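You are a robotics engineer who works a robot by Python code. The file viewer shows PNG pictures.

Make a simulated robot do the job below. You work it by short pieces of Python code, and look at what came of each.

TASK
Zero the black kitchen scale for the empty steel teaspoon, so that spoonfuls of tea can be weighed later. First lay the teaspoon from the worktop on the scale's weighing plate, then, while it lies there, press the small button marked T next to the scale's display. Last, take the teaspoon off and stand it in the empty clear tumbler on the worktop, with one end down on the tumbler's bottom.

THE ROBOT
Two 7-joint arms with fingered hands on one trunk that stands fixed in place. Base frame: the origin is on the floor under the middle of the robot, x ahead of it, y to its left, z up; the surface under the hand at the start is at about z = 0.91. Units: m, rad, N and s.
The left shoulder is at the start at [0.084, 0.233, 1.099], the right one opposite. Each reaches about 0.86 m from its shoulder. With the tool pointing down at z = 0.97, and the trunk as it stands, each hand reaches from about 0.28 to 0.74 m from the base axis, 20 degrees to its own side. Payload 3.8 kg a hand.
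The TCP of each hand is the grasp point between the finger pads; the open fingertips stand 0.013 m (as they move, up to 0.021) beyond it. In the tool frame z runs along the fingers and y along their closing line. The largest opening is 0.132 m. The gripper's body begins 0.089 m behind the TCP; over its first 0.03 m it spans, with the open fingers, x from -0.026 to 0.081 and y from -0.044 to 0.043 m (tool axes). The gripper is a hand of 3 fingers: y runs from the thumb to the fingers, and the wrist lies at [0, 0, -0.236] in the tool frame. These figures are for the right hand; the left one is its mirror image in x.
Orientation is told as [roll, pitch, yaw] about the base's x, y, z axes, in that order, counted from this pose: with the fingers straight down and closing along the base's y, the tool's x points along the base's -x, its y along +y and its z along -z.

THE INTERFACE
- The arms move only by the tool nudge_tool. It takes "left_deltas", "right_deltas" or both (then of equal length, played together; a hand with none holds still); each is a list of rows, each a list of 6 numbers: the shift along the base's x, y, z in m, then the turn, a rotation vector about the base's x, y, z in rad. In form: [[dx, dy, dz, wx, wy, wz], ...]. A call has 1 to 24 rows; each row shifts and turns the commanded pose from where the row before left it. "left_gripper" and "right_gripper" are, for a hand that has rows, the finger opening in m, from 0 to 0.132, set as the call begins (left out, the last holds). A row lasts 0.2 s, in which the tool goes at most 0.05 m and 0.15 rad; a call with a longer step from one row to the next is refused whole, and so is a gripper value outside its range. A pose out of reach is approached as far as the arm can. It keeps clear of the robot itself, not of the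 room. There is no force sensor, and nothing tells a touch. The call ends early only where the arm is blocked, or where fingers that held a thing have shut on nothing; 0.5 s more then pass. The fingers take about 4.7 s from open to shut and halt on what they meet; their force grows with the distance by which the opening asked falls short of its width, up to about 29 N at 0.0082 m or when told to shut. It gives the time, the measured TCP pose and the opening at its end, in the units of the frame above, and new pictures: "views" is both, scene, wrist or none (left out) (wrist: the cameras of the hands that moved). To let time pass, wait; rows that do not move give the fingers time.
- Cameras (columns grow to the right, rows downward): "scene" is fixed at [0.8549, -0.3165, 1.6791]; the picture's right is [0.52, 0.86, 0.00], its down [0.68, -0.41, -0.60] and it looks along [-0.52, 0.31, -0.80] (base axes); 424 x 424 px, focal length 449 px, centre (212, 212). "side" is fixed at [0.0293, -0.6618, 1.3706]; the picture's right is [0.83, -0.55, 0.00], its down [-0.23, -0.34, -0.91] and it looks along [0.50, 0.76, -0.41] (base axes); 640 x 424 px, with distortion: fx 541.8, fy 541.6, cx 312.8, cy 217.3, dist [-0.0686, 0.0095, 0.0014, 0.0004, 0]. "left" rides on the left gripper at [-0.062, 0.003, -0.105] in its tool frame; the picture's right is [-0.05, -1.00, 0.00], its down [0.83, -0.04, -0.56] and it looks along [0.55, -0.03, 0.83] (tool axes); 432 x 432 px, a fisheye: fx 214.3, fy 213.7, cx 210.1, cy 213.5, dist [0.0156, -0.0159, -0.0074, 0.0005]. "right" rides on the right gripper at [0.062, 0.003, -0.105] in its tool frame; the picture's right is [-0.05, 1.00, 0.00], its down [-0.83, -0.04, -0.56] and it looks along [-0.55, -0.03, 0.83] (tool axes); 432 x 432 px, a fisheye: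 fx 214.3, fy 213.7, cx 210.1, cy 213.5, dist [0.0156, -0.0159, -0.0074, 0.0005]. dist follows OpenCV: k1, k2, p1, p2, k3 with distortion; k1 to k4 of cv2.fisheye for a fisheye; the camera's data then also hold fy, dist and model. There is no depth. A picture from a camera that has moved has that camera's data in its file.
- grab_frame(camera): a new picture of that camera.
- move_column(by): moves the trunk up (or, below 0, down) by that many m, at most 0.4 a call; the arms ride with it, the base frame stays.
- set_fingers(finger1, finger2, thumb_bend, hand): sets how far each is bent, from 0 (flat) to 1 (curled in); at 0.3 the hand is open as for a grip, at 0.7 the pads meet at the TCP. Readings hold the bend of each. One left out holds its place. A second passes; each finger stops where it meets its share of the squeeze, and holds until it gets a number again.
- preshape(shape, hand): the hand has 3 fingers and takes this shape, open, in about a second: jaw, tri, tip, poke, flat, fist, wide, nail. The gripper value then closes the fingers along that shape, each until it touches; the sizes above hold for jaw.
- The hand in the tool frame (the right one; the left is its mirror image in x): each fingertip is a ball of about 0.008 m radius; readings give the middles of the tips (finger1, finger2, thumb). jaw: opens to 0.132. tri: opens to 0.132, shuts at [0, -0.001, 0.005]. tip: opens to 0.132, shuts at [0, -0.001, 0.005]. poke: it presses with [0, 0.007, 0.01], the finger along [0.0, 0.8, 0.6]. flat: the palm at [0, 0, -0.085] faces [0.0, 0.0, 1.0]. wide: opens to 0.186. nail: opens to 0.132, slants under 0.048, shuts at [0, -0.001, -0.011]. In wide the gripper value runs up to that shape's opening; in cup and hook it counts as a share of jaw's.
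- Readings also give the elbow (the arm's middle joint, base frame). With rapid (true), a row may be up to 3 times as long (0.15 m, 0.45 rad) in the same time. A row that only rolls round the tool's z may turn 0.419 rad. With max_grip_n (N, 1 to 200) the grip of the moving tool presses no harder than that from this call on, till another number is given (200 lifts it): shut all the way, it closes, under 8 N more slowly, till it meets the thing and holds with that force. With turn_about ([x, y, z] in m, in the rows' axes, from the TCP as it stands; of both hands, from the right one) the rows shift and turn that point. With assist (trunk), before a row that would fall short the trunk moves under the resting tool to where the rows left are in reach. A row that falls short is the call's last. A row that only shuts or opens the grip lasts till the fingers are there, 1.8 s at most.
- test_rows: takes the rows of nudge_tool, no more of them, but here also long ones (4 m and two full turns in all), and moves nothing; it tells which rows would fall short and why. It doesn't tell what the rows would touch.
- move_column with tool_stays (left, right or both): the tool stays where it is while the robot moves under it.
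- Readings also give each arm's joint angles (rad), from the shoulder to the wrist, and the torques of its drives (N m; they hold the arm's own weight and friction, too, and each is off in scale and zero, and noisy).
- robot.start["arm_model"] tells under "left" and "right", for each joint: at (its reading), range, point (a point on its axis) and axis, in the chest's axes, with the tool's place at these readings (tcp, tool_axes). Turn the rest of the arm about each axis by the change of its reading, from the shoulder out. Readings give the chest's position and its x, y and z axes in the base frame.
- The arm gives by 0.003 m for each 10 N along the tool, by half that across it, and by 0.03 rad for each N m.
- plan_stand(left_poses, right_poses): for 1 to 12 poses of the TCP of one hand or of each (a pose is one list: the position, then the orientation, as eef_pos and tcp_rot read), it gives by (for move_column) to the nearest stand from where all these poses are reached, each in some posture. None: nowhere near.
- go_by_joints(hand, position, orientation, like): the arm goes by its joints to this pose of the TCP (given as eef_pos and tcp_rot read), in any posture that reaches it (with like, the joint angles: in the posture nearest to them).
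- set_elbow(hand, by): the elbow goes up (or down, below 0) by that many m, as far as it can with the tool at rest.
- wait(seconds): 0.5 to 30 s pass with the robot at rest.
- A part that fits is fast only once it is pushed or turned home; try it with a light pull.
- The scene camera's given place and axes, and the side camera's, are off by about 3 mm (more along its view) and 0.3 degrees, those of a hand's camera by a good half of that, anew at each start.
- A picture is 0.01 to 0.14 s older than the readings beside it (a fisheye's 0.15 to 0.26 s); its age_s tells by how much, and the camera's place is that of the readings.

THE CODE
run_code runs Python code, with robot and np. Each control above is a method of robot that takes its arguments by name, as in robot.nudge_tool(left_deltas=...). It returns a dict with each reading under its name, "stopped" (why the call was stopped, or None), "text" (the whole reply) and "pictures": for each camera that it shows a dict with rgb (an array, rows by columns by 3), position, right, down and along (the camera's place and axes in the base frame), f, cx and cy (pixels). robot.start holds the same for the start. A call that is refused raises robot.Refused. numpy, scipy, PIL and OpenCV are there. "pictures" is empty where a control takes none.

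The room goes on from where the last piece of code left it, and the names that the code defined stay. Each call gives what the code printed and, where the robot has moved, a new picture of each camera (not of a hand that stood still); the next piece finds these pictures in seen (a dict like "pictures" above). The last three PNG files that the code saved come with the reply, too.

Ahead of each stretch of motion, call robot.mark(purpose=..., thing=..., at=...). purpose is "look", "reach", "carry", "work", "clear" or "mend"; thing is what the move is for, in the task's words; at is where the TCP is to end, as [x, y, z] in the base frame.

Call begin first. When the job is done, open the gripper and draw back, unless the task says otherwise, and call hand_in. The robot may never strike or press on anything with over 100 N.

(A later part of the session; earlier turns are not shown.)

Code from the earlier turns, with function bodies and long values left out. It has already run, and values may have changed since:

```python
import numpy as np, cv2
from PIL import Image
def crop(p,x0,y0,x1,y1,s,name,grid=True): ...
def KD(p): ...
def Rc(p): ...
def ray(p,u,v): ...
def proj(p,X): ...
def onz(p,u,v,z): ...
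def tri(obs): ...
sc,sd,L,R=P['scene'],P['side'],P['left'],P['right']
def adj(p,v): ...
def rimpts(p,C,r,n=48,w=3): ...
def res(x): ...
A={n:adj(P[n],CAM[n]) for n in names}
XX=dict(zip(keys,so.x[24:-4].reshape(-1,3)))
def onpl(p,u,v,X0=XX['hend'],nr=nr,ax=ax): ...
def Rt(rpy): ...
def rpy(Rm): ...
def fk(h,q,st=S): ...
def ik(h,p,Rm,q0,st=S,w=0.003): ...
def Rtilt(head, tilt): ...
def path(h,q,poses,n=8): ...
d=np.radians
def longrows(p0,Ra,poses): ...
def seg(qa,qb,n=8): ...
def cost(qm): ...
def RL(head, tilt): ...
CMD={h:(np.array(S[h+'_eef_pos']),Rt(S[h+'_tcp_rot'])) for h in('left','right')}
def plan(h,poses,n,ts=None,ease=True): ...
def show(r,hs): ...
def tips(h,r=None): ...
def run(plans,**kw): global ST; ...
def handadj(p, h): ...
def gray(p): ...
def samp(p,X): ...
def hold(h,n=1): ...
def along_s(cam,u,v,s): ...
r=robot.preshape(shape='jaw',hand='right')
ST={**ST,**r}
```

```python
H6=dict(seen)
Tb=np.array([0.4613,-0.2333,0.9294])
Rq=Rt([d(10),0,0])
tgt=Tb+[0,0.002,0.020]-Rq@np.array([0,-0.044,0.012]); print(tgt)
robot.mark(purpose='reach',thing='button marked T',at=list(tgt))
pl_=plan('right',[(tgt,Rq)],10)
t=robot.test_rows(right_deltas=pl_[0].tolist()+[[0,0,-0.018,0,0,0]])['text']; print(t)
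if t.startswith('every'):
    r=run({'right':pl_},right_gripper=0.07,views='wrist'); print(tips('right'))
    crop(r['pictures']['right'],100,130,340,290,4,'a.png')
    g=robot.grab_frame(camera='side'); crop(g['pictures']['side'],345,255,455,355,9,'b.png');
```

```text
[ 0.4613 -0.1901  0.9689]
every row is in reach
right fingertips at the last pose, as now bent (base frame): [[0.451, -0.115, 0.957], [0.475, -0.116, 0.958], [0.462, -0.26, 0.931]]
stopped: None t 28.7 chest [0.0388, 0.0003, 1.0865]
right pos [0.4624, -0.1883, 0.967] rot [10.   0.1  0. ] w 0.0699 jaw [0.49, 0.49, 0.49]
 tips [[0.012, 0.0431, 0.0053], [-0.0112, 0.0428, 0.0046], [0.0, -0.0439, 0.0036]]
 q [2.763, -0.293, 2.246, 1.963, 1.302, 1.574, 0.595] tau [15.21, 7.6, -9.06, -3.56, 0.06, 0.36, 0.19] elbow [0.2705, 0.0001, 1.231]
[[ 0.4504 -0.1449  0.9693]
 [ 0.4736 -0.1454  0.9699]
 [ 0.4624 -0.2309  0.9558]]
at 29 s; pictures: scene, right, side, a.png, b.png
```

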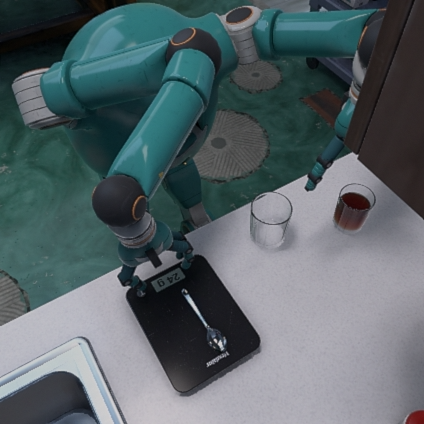

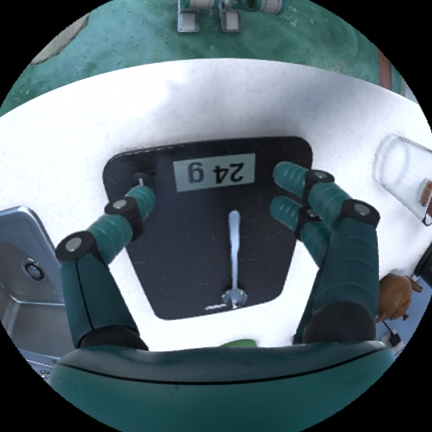

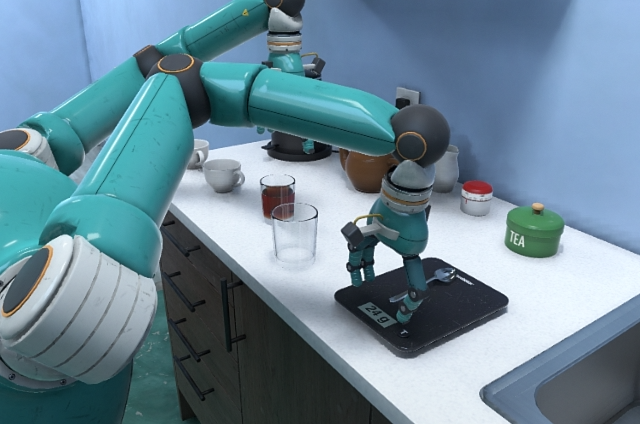

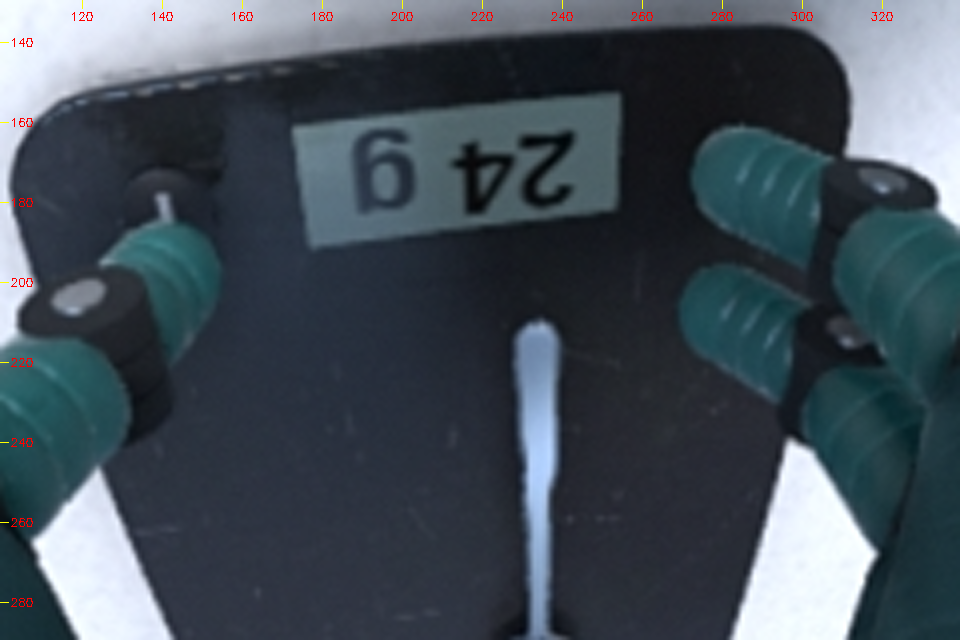

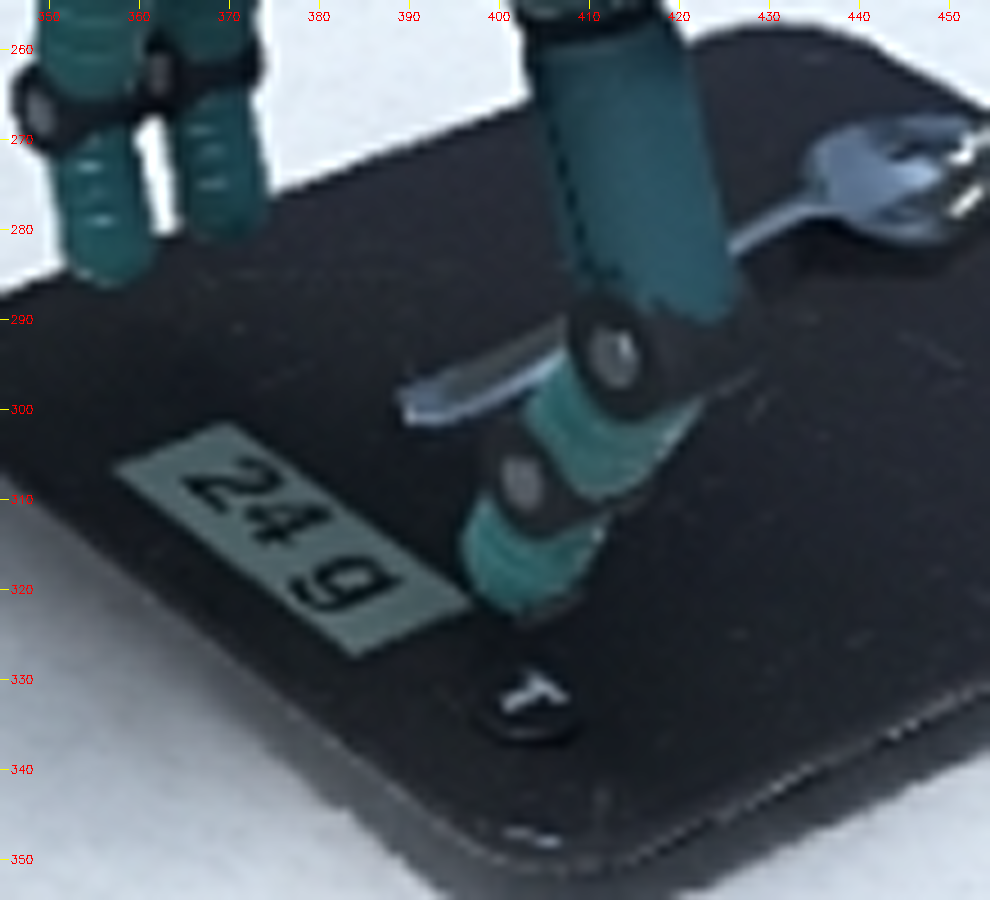

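```python
H7=dict(seen)
p,Rq=CMD['right']; p_up=p.copy()
tgt=p+[-0.0008,-0.001,-0.0212]
robot.mark(purpose='work',thing='button marked T',at=list(tgt))
r=run({'right':plan('right',[(tgt,Rq)],7)},views='wrist'); print(tips('right'))
crop(r['pictures']['right'],100,130,340,290,4,'a.png')
g=robot.grab_frame(camera='side'); crop(g['pictures']['side'],345,255,455,355,9,'b.png');
```

```text
stopped: None t 30.4 chest [0.0383, 0.0006, 1.0869]
right pos [0.4623, -0.1911, 0.9493] rot [9.7 0.  0.1] w 0.0693 jaw [0.49, 0.49, 0.49]
 tips [[0.012, 0.0431, 0.0053], [-0.0112, 0.0428, 0.0046], [0.0, -0.0439, 0.0036]]
 q [2.742, -0.295, 2.278, 1.977, 1.328, 1.531, 0.581] tau [12.63, 7.43, -7.35, -3.32, 0.13, 0.16, 0.1] elbow [0.2739, -0.002, 1.2263]
[[ 0.4502 -0.1477  0.9513]
 [ 0.4734 -0.1481  0.952 ]
 [ 0.4624 -0.2338  0.9384]]
at 30 s; pictures: scene, right, side, a.png, b.png
```

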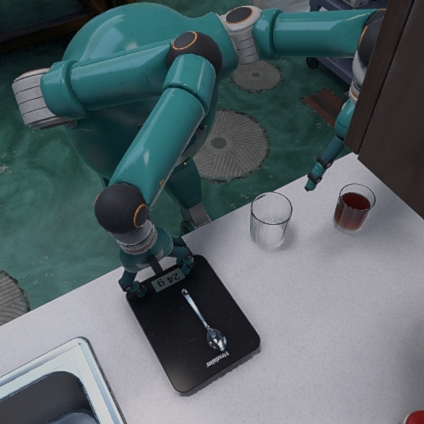

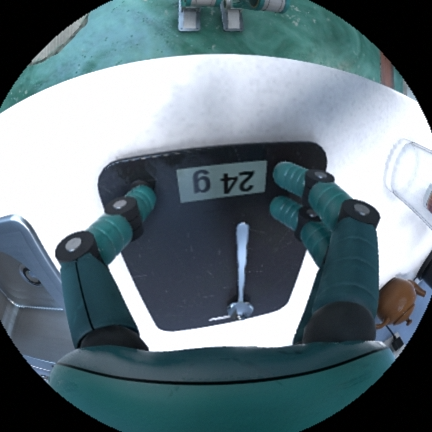

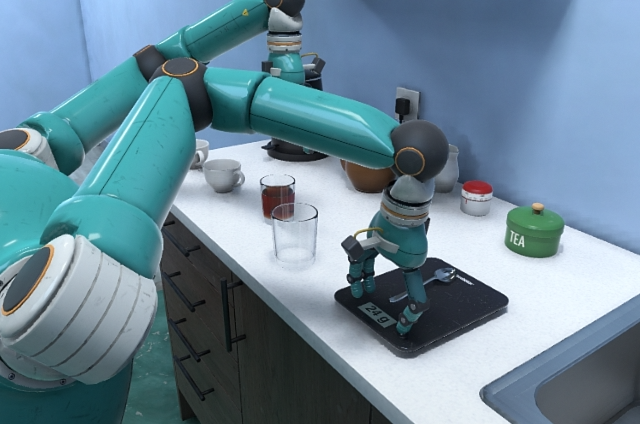

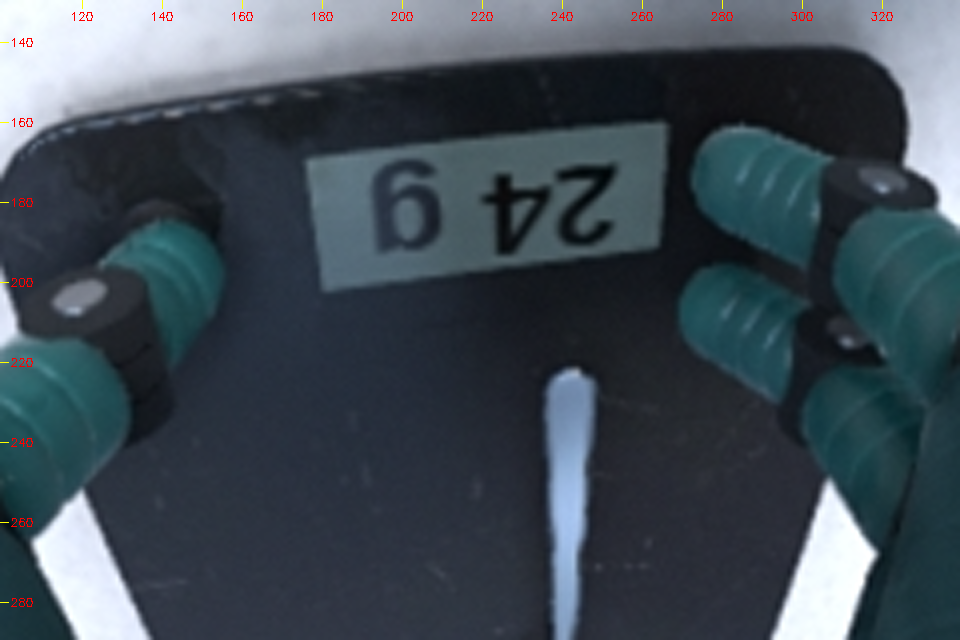

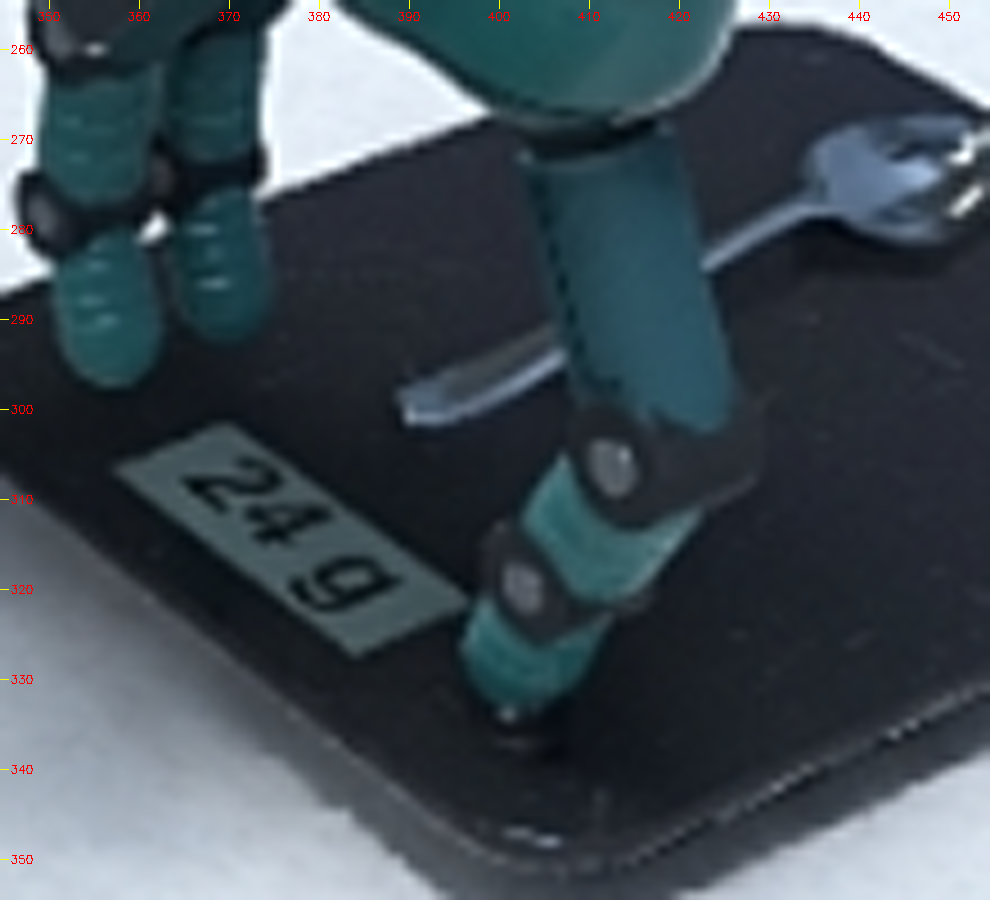

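```python
p,Rq=CMD['right']
r=run({'right':plan('right',[(p+[0,0,-0.0015],Rq)],1)},views='wrist'); print(tips('right'))
g=robot.grab_frame(camera='side'); crop(g['pictures']['side'],345,255,455,355,9,'b.png');
```

```text
stopped: None t 31.0 chest [0.0383, 0.0007, 1.0861]
right pos [0.4623, -0.1916, 0.9489] rot [ 9.6 -0.1  0. ] w 0.0688 jaw [0.49, 0.49, 0.49]
 tips [[0.012, 0.0431, 0.0053], [-0.0112, 0.0428, 0.0046], [-0.0004, -0.043, 0.0047]]
 q [2.74, -0.298, 2.276, 1.979, 1.328, 1.527, 0.581] tau [11.9, 7.06, -6.3, -2.92, 0.26, 0.15, 0.1] elbow [0.2743, -0.0028, 1.2275]
[[ 0.4503 -0.1482  0.9508]
 [ 0.4735 -0.1486  0.9515]
 [ 0.4627 -0.2332  0.9371]]
at 31 s; pictures: scene, side, b.png
```

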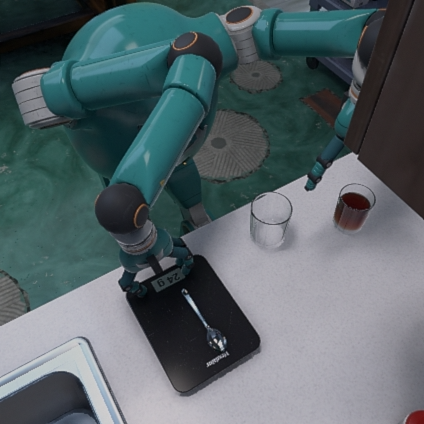

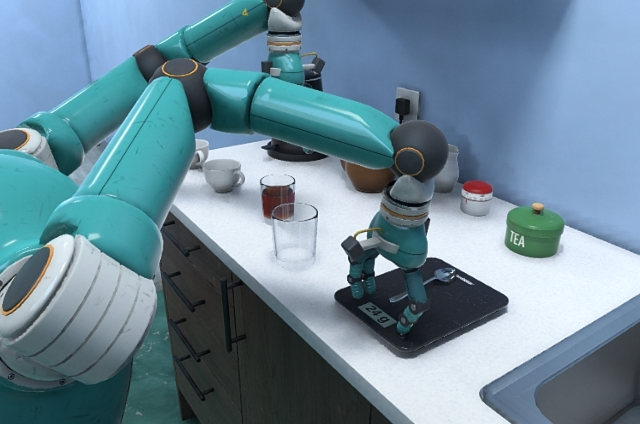

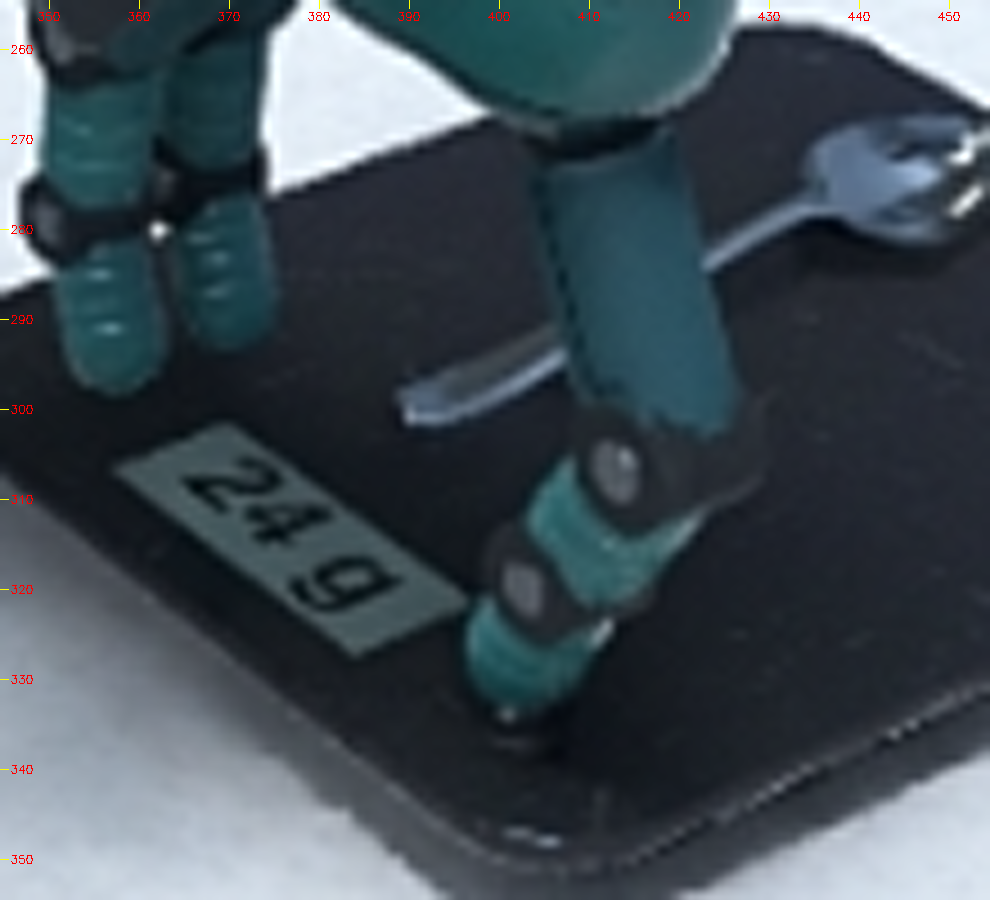

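```python
p,Rq=CMD['right']
robot.mark(purpose='clear',thing='button marked T',at=list(p+[0,0,0.03]))
r=run({'right':plan('right',[(p+[0,0,0.03],Rq)],5)},views='wrist')
g=robot.grab_frame(camera='side'); crop(g['pictures']['side'],345,255,455,355,9,'b.png');
```

```text
stopped: None t 32.3 chest [0.0389, 0.0006, 1.0876]
right pos [0.4598, -0.1906, 0.976] rot [10.1  0.1  0. ] w 0.0696 jaw [0.49, 0.49, 0.48]
 tips [[0.012, 0.0431, 0.0053], [-0.0112, 0.0428, 0.0046], [-0.0001, -0.0443, 0.004]]
 q [2.775, -0.284, 2.243, 1.96, 1.283, 1.58, 0.599] tau [15.13, 8.81, -8.47, -3.56, 0.11, 0.27, 0.08] elbow [0.267, -0.0037, 1.2364]
at 32 s; pictures: scene, right, side, b.png
```

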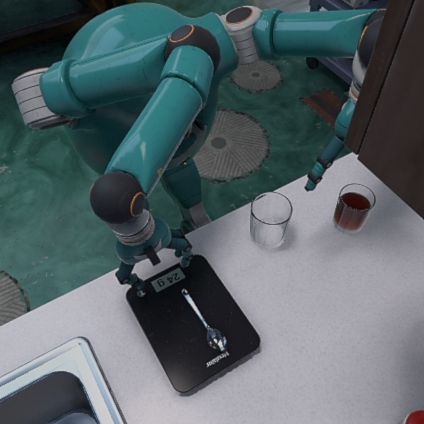

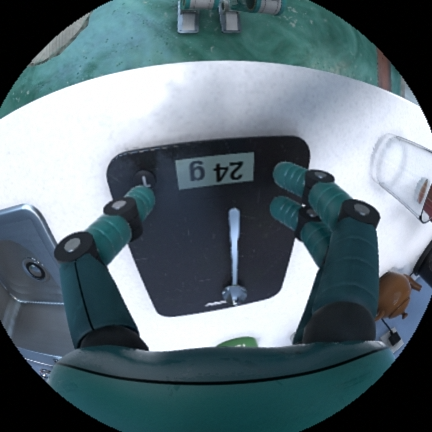

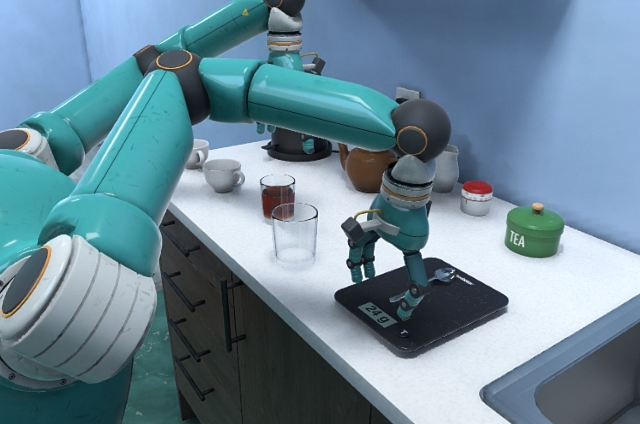

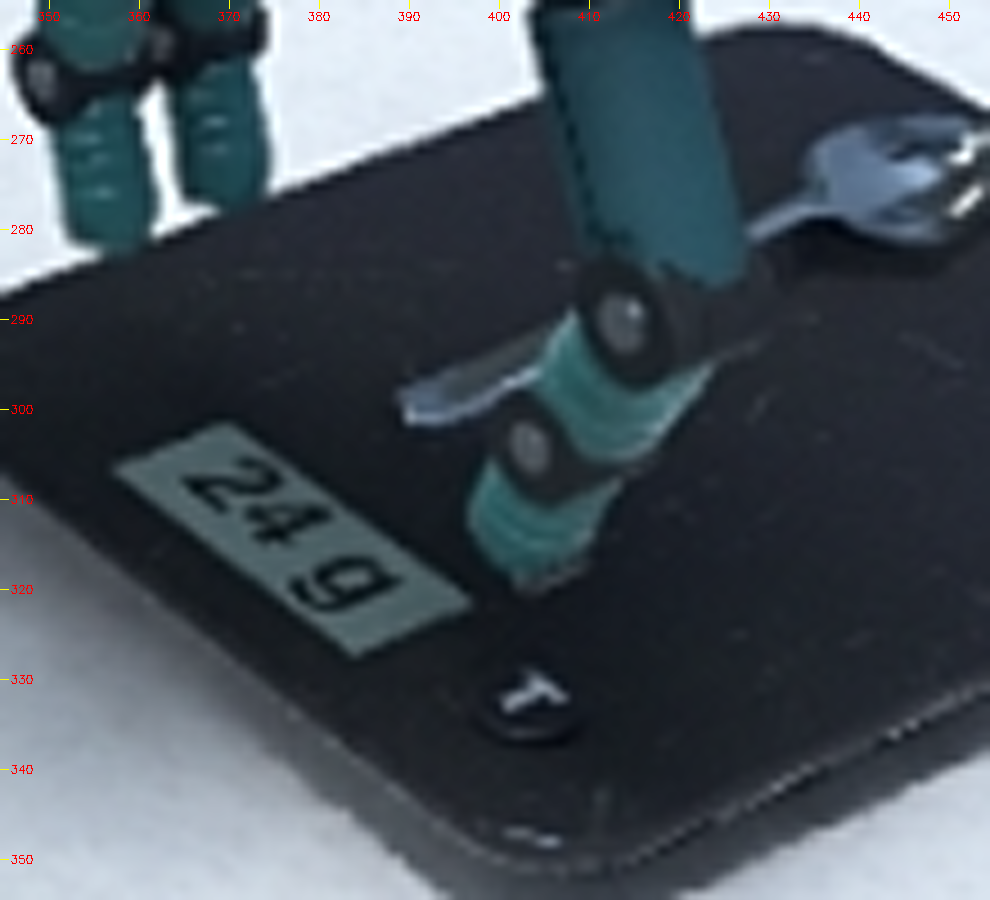

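```python
r=robot.wait(seconds=1.5); ST={**ST,**r}
g=robot.grab_frame(camera='side'); crop(g['pictures']['side'],365,290,435,350,14,'b.png');
g=robot.grab_frame(camera='right'); crop(g['pictures']['right'],100,140,270,250,6,'a.png');
```

```text
at 34 s; pictures: scene, side, b.png, a.png
```

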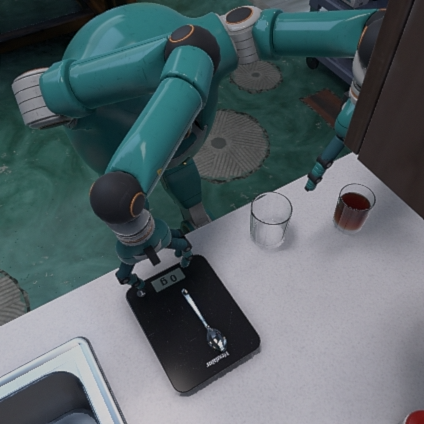

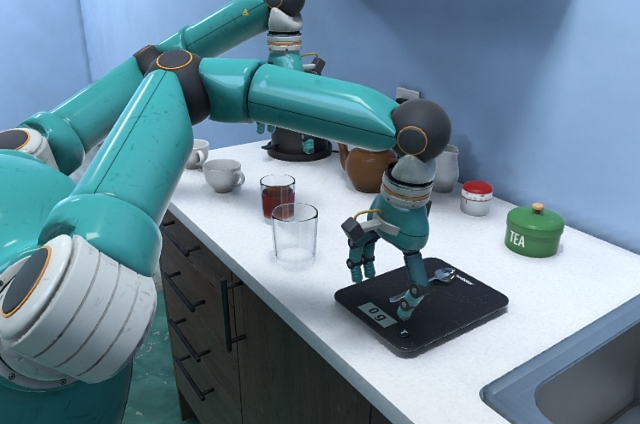

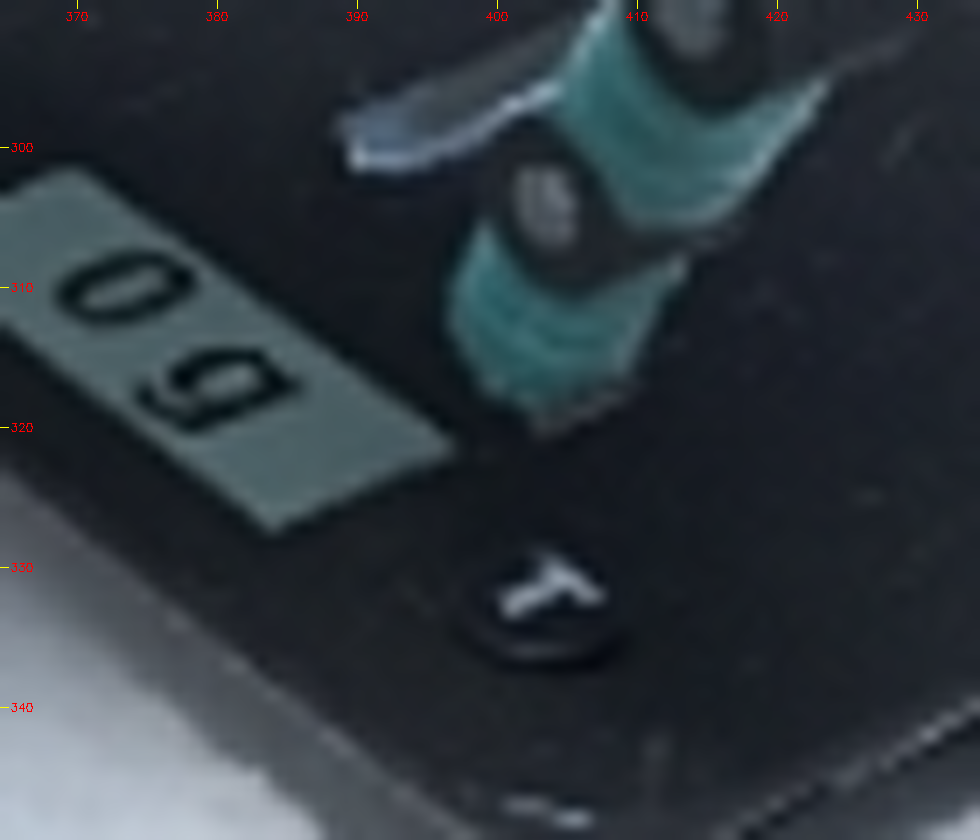

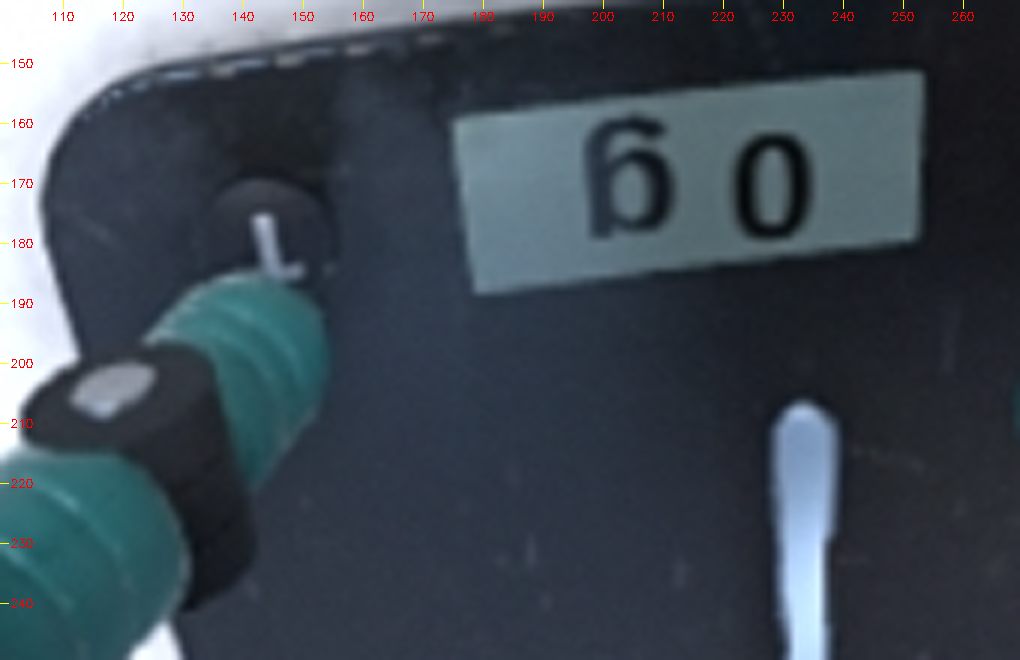

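```python
R8=g['pictures']['right']; R8a=handadj(R8,'right'); S8=robot.grab_frame(camera='side')['pictures']['side']
print('end',tri([(R8a,233.6,206.3),(A['side'],389.2,299.8)]))
gr=gray(R8)
for v,z in [(212,.930),(220,.929),(230,.930),(240,.932),(250,.934),(260,.936),(270,.938),(280,.940)]:
    row=gr[v,222:248]; th=(row.max()+np.median(np.r_[row[:3],row[-3:]]))/2; xs=np.linspace(0,25,251); rr=np.interp(xs,np.arange(26),row); m=xs[rr>th]+222
    a,b=onz(R8a,m[0],v,z),onz(R8a,m[-1],v,z); print(v,(a+b)/2,round(np.linalg.norm(a-b),4))
def overlay(p,cam,box,s,curves,name):
    c=crop(p,*box,s,name)
    for X,col in curves:
        for u,v in proj(cam,X): cv2.circle(c,(int((u-box[0]+.5)*s),int((v-box[1]+.5)*s)),1,col,-1)
    Image.fromarray(c).save(name)
def circ(C,r,z,n=40):
    a=np.linspace(0,2*np.pi,n,endpoint=False); return np.c_[C[0]+r*np.cos(a),C[1]+r*np.sin(a),z+0*a]
TC=np.array([0.4651,0.0488])
cur=[(circ(TC,.0388,.9996),(255,0,0)),(circ(TC,.033,.918),(0,160,0)),(circ(TC,.035,.9075),(0,0,255))]
def enh(p,lo,hi): return np.clip((p['rgb'].astype(float)-lo)*255/(hi-lo),0,255).astype(np.uint8)
overlay(enh(S8,130,255),A['side'],(260,195,330,280),11,cur,'a.png')
overlay(enh(L,100,240),A['left'],(245,135,340,235),9,cur,'b.png')
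overlay(enh(R,130,255),A['right'],(365,70,432,150),11,cur,'c.png')
```

```text
end (array([ 0.4977, -0.164 ,  0.9296]), array([0.0004, 0.0004]))
212 [ 0.5037 -0.164   0.93  ] 0.009
220 [ 0.513  -0.1636  0.929 ] 0.009
230 [ 0.5235 -0.1641  0.93  ] 0.007
240 [ 0.534  -0.1643  0.932 ] 0.0066
250 [ 0.5452 -0.1642  0.934 ] 0.0064
260 [ 0.5572 -0.1644  0.936 ] 0.0056
270 [ 0.5702 -0.1647  0.938 ] 0.0042
280 [ 0.5844 -0.1651  0.94  ] 0.0041
at 34 s; pictures: a.png, b.png, c.png
```

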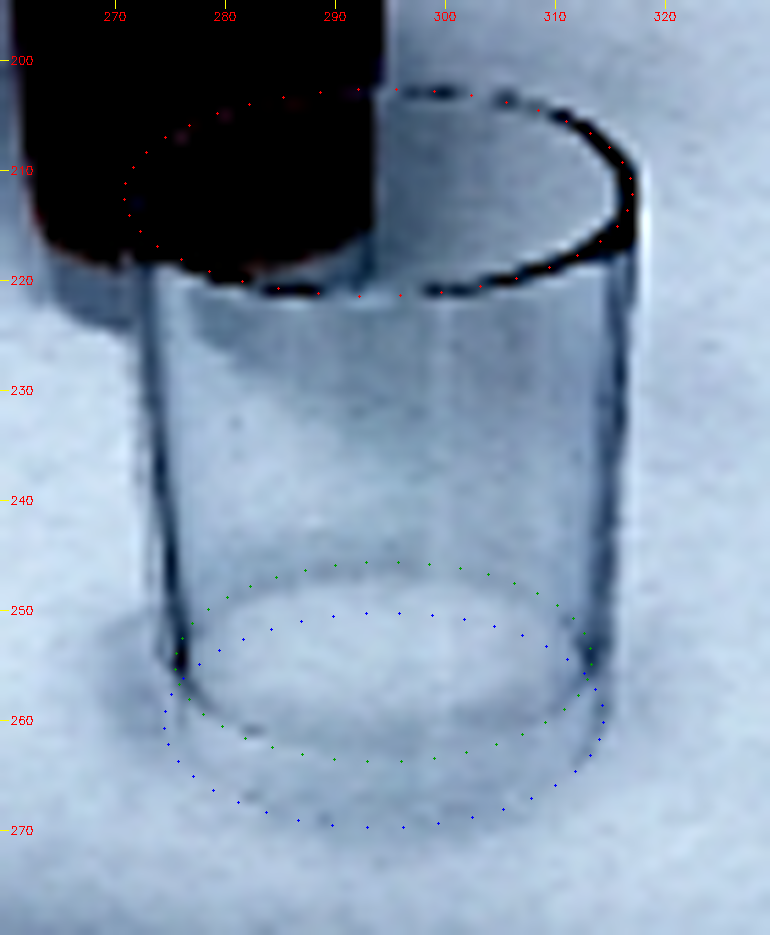

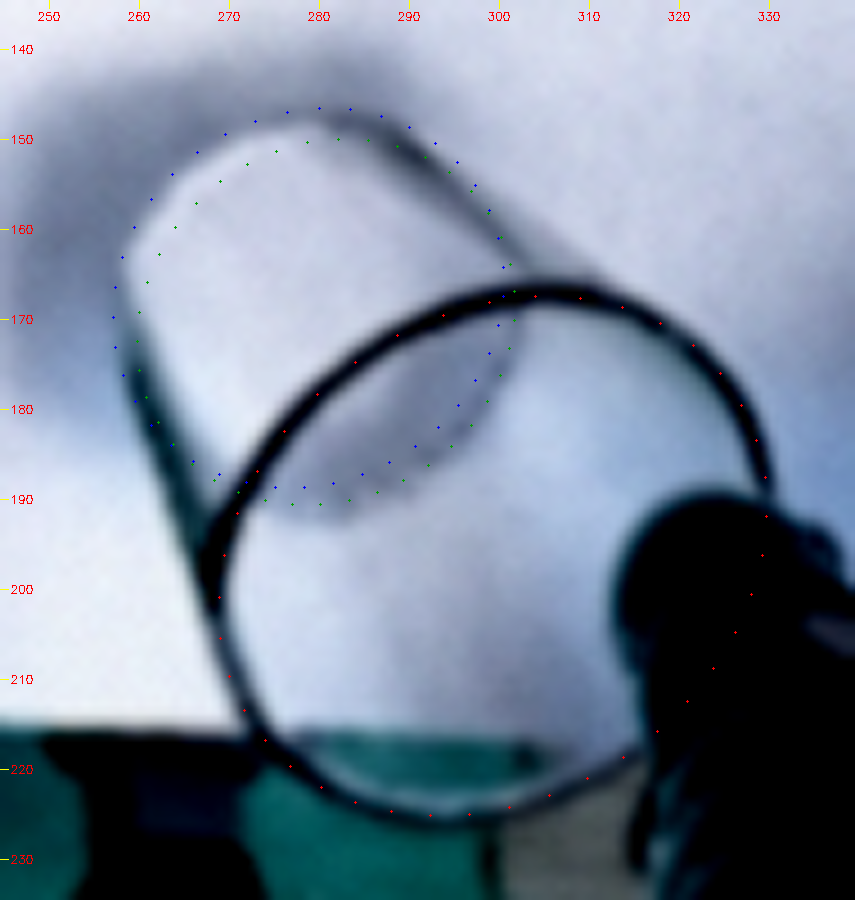

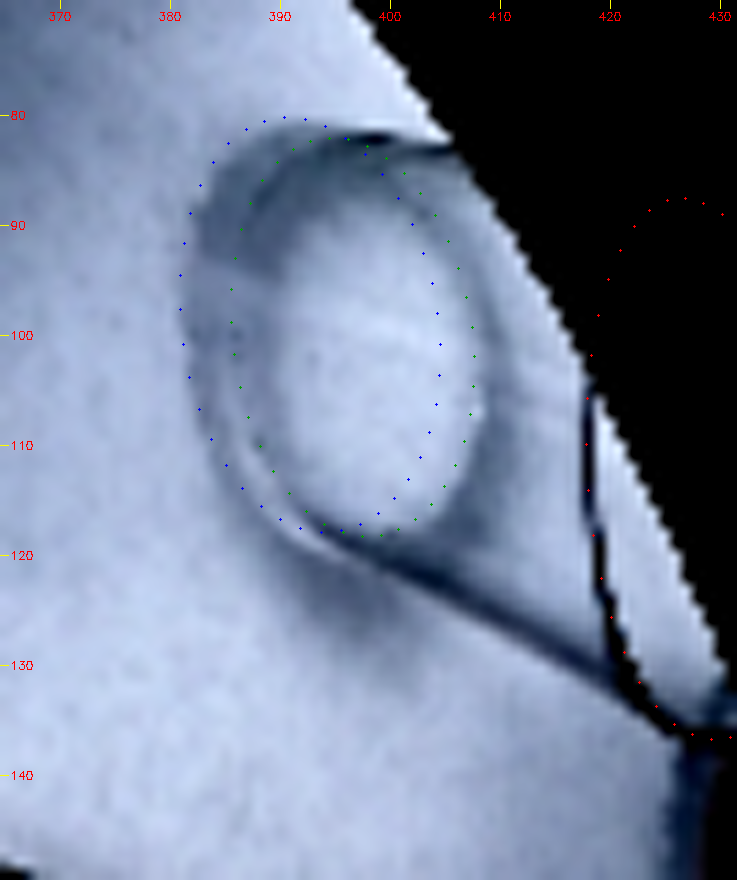

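```python
GL=np.array([0.5285,-0.1641,0.9255]); RgL=Rt([0,0,d(-0.8)])
n=24
pr=plan('right',[([0.475,-0.27,1.03],Rt([d(5),0,0])),([0.50,-0.38,1.06],Rt([0,0,0]))],16)
pr=(np.r_[pr[0],np.zeros((n-16,6))],pr[1],pr[2])
pL=plan('left',[([0.523,-0.02,1.08],Rt([0,0,0])),([0.527,-0.115,1.03],RgL),([GL[0],GL[1],0.968],RgL)],n)
print(pL[1][::2])
print(robot.test_rows(right_deltas=pr[0].tolist(),left_deltas=pL[0].tolist())['text'])
lp=[(CMD['left'][0],CMD['left'][1]),([GL[0],GL[1],0.968],RgL),(GL,RgL),(GL+[0,0,0.04],RgL),([0.47,0.04,1.13],RL(-65,75)),([0.47,0.04,1.025],RL(-65,75))]
rr=longrows(*CMD['right'],[([0.50,-0.38,1.06],Rt([0,0,0]))])+[[0]*6]*5
print(robot.test_rows(right_deltas=rr,left_deltas=longrows(*CMD['left'],lp))['text'])
```

```text
[[ 0.5156  0.1556  1.1001]
 [ 0.5161  0.1425  1.0997]
 [ 0.5171  0.1199  1.0989]
 [ 0.5183  0.0897  1.0973]
 [ 0.5198  0.054   1.0942]
 [ 0.5215  0.015   1.0884]
 [ 0.5232 -0.0252  1.0784]
 [ 0.5249 -0.064   1.0636]
 [ 0.5263 -0.098   1.0438]
 [ 0.5273 -0.1244  1.0206]
 [ 0.5279 -0.1435  0.9974]
 [ 0.5283 -0.1567  0.9789]
 [ 0.5285 -0.1641  0.968 ]]
every row is in reach
left fingertips at the last pose, as now bent (base frame): [[0.542, -0.091, 0.963], [0.518, -0.09, 0.963], [0.529, -0.24, 0.964]]
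right fingertips at the last pose, as now bent (base frame): [[0.489, -0.336, 1.054], [0.513, -0.336, 1.054], [0.501, -0.424, 1.055]]
every row is in reach
left fingertips at the last pose, as now bent (base frame): [[0.405, 0.007, 1.012], [0.407, 0.001, 1.036], [0.541, 0.068, 1.024]]
right fingertips at the last pose, as now bent (base frame): [[0.489, -0.336, 1.054], [0.513, -0.336, 1.054], [0.501, -0.424, 1.055]]
at 34 s; pictures: scene, side
```

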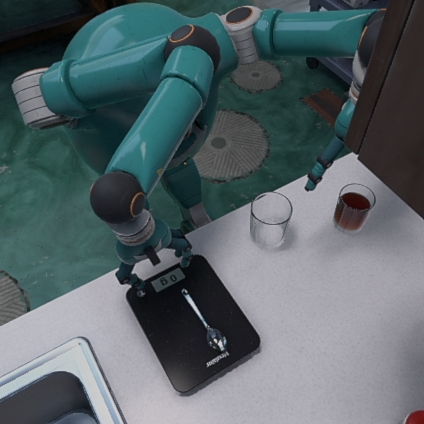

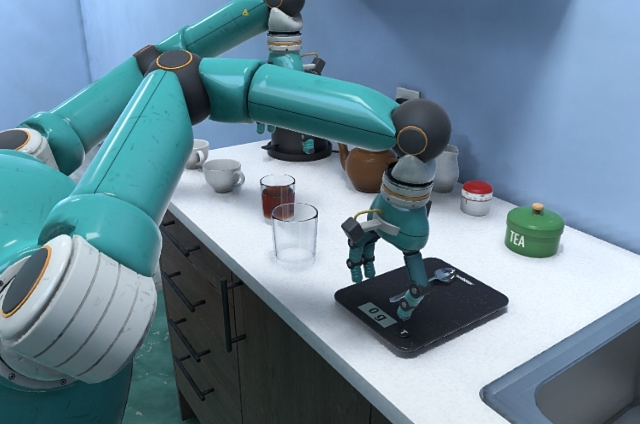

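```python
robot.mark(purpose='reach',thing='steel teaspoon',at=list(GL))
r=robot.preshape(shape='nail',hand='left'); ST={**ST,**r}
r=run({'right':pr,'left':pL},right_gripper=0.132,left_gripper=0.020,views='wrist'); print(tips('left'))
L1=r['pictures']['left']; crop(L1,110,10,330,290,3.5,'a.png');
```

```text
stopped: None t 40.0 chest [0.0381, 0.0002, 1.0857]
right pos [0.5012, -0.3803, 1.0587] rot [ 0.2 -0.1 -0.2] w 0.1316 jaw [0.3, 0.3, 0.3]
 tips [[0.0115, 0.0741, 0.006], [-0.012, 0.0732, 0.006], [-0.0004, -0.0746, 0.0044]]
 q [2.637, 0.152, 1.951, 1.552, 1.049, 1.607, 0.482] tau [16.54, 4.65, -8.89, -4.15, 0.08, 0.07, 0.1] elbow [0.3414, -0.1274, 1.2698]
left pos [0.5314, -0.1658, 0.9668] rot [ 0.1  0.2 -0.5] w 0.0191 nail [0.7, 0.7, 0.54]
 tips [[-0.012, 0.018, -0.011], [0.0126, 0.0185, -0.0108], [-0.0004, -0.0192, -0.0115]]
 q [2.344, 0.089, -1.414, 0.63, -1.286, 1.658, -0.532] tau [15.98, 6.75, 3.41, -0.94, 0.14, -0.06, -0.04] elbow [0.3602, 0.0751, 1.1699]
[[ 0.5436 -0.1479  0.9778]
 [ 0.519  -0.1472  0.9777]
 [ 0.5317 -0.185   0.9783]]
at 40 s; pictures: scene, right, left, side, a.png
```

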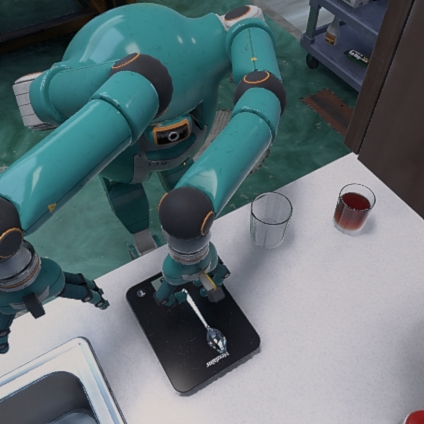

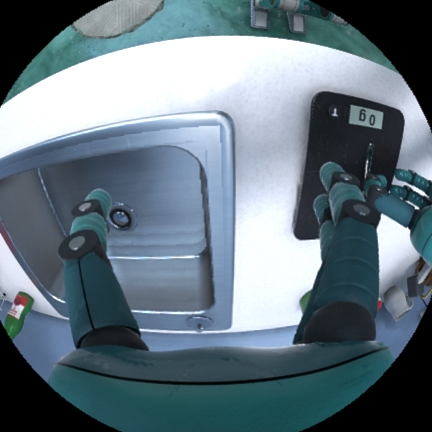

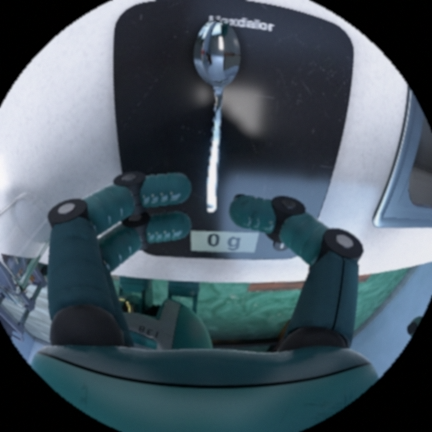

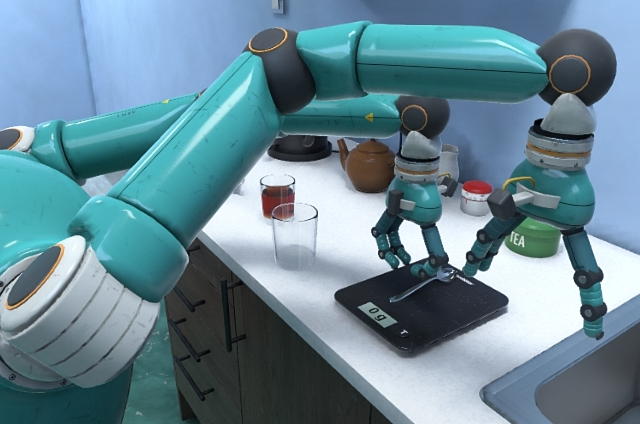

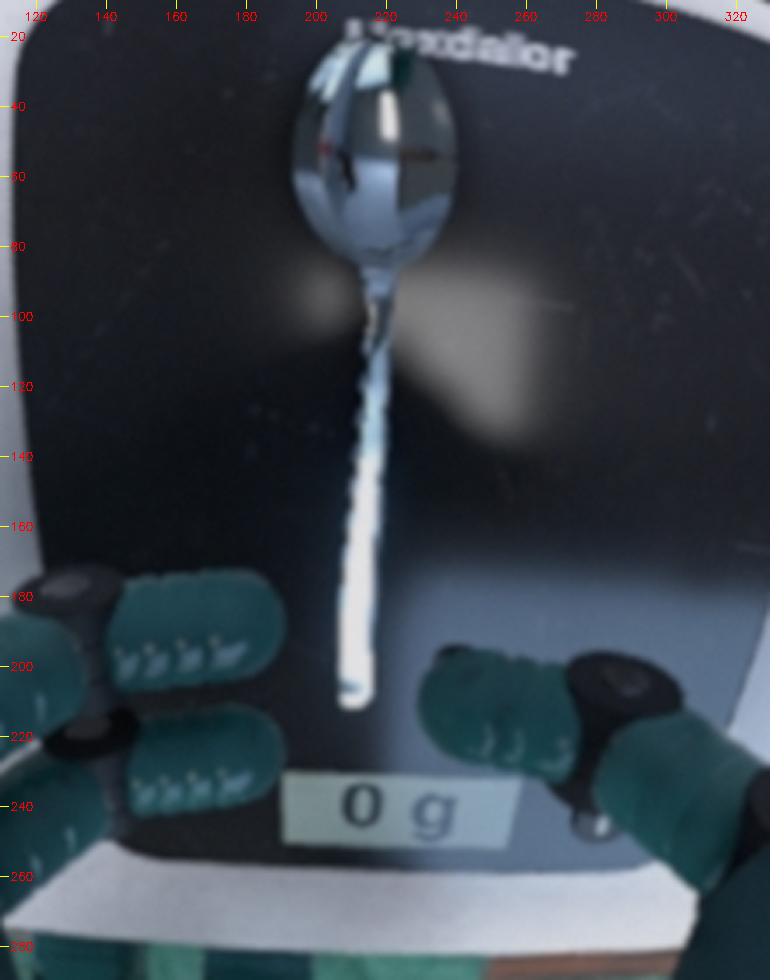

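```python
L1=seen['left']; L1a=handadj(L1,'left')
for cam in (L1,L1a):
    print('tips',proj(cam,tips('left')).ravel())
    for u,v,z in [(211,212,.930),(211.5,200,.929),(212.5,175,.930),(214.5,150,.933),(216.5,120,.938),(217.5,88,.941),(217,55,.938),(216.5,20,.937)]: print((u,v),onz(cam,u,v,z))
    for k,uv in dict(disp1=(254.5,252.5),disp2=(259,231.5),disp3=(190.3,250.8),disp4=(190,230)).items(): print(k,onz(cam,*uv,0.9266)-XX[k])
print(proj(A['side'],tips('left')))
crop(seen['side'],360,215,480,315,8,'b.png');
```

```text
tips [177.2501 184.377  177.7063 224.0938 248.8121 208.0732]
(211, 212) [ 0.4964 -0.1669  0.93  ]
(211.5, 200) [ 0.5069 -0.1668  0.929 ]
(212.5, 175) [ 0.5285 -0.1665  0.93  ]
(214.5, 150) [ 0.5483 -0.1668  0.933 ]
(216.5, 120) [ 0.5697 -0.1668  0.938 ]
(217.5, 88) [ 0.5899 -0.1663  0.941 ]
(217, 55) [ 0.6107 -0.1651  0.938 ]
(216.5, 20) [ 0.6349 -0.1637  0.937 ]
disp1 [ 0.     -0.0016  0.    ]
disp2 [ 0.0012 -0.0018 -0.0001]
disp3 [-0.0002 -0.0014 -0.    ]
disp4 [ 0.0003 -0.002  -0.0001]
tips [178.6852 181.3306 179.0344 221.9558 251.3023 205.5515]
(211, 212) [ 0.4948 -0.1658  0.93  ]
(211.5, 200) [ 0.5052 -0.1657  0.929 ]
(212.5, 175) [ 0.5267 -0.1654  0.93  ]
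(214.5, 150) [ 0.5464 -0.1658  0.933 ]
(216.5, 120) [ 0.5677 -0.1659  0.938 ]
(217.5, 88) [ 0.5878 -0.1654  0.941 ]
(217, 55) [ 0.6085 -0.1642  0.938 ]
(216.5, 20) [ 0.6324 -0.1629  0.937 ]
disp1 [-0.0014 -0.0002  0.    ]
disp2 [-0.0004 -0.0004 -0.0001]
disp3 [-0.0017 -0.0003 -0.    ]
disp4 [-0.0013 -0.0009 -0.0001]
[[407.7594 258.2732]
 [395.0612 262.577 ]
 [419.2637 270.6527]]
at 40 s; pictures: b.png
```

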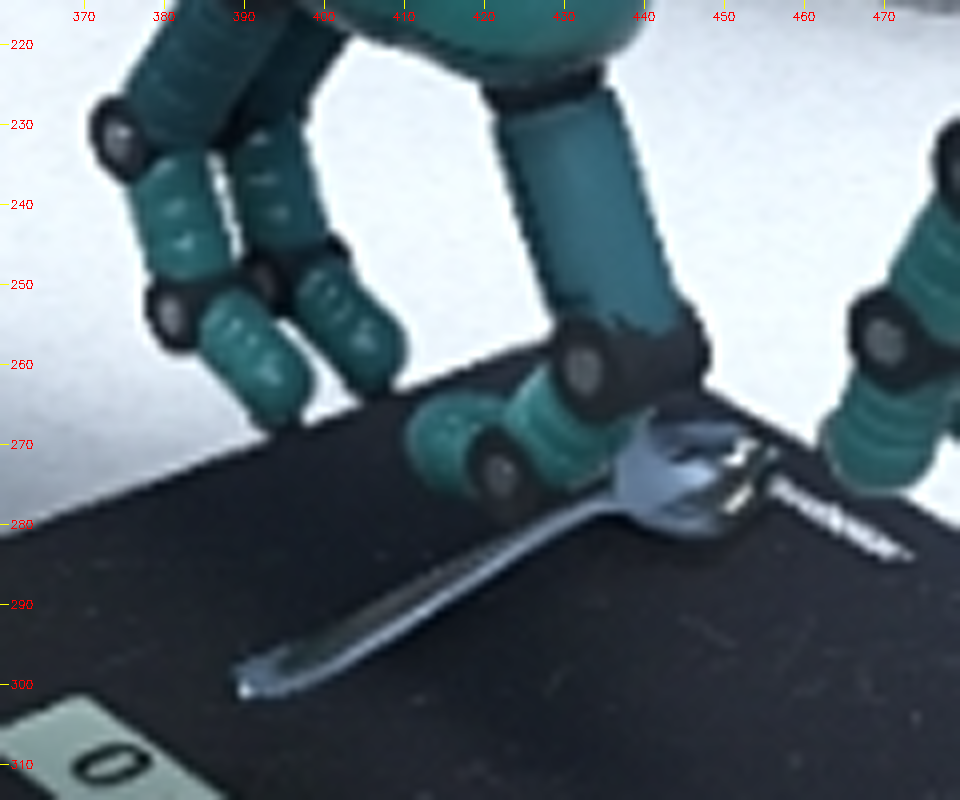

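```python
RgL=Rt([0,0,0])
r=run({'left':plan('left',[([0.5285,-0.1648,0.9247],RgL)],7)},left_gripper=0.020,views='wrist'); print(tips('left'))
g=robot.grab_frame(camera='left'); crop(g['pictures']['left'],110,100,330,290,4,'a.png')
g=robot.grab_frame(camera='side'); crop(g['pictures']['side'],355,235,475,335,8,'b.png');
```

```text
stopped: None t 41.6 chest [0.0382, 0.0002, 1.0857]
left pos [0.53, -0.1641, 0.926] rot [ 0.2  0.1 -0.1] w 0.0191 nail [0.7, 0.7, 0.54]
 tips [[-0.012, 0.018, -0.011], [0.0126, 0.0185, -0.0108], [-0.0004, -0.0192, -0.0115]]
 q [2.276, 0.106, -1.44, 0.719, -1.314, 1.587, -0.478] tau [16.04, 6.55, 4.28, -0.36, 0.18, -0.06, 0.04] elbow [0.369, 0.0844, 1.1491]
[[ 0.542  -0.1461  0.937 ]
 [ 0.5174 -0.1456  0.9369]
 [ 0.5304 -0.1833  0.9374]]
at 42 s; pictures: scene, left, side, a.png, b.png
```

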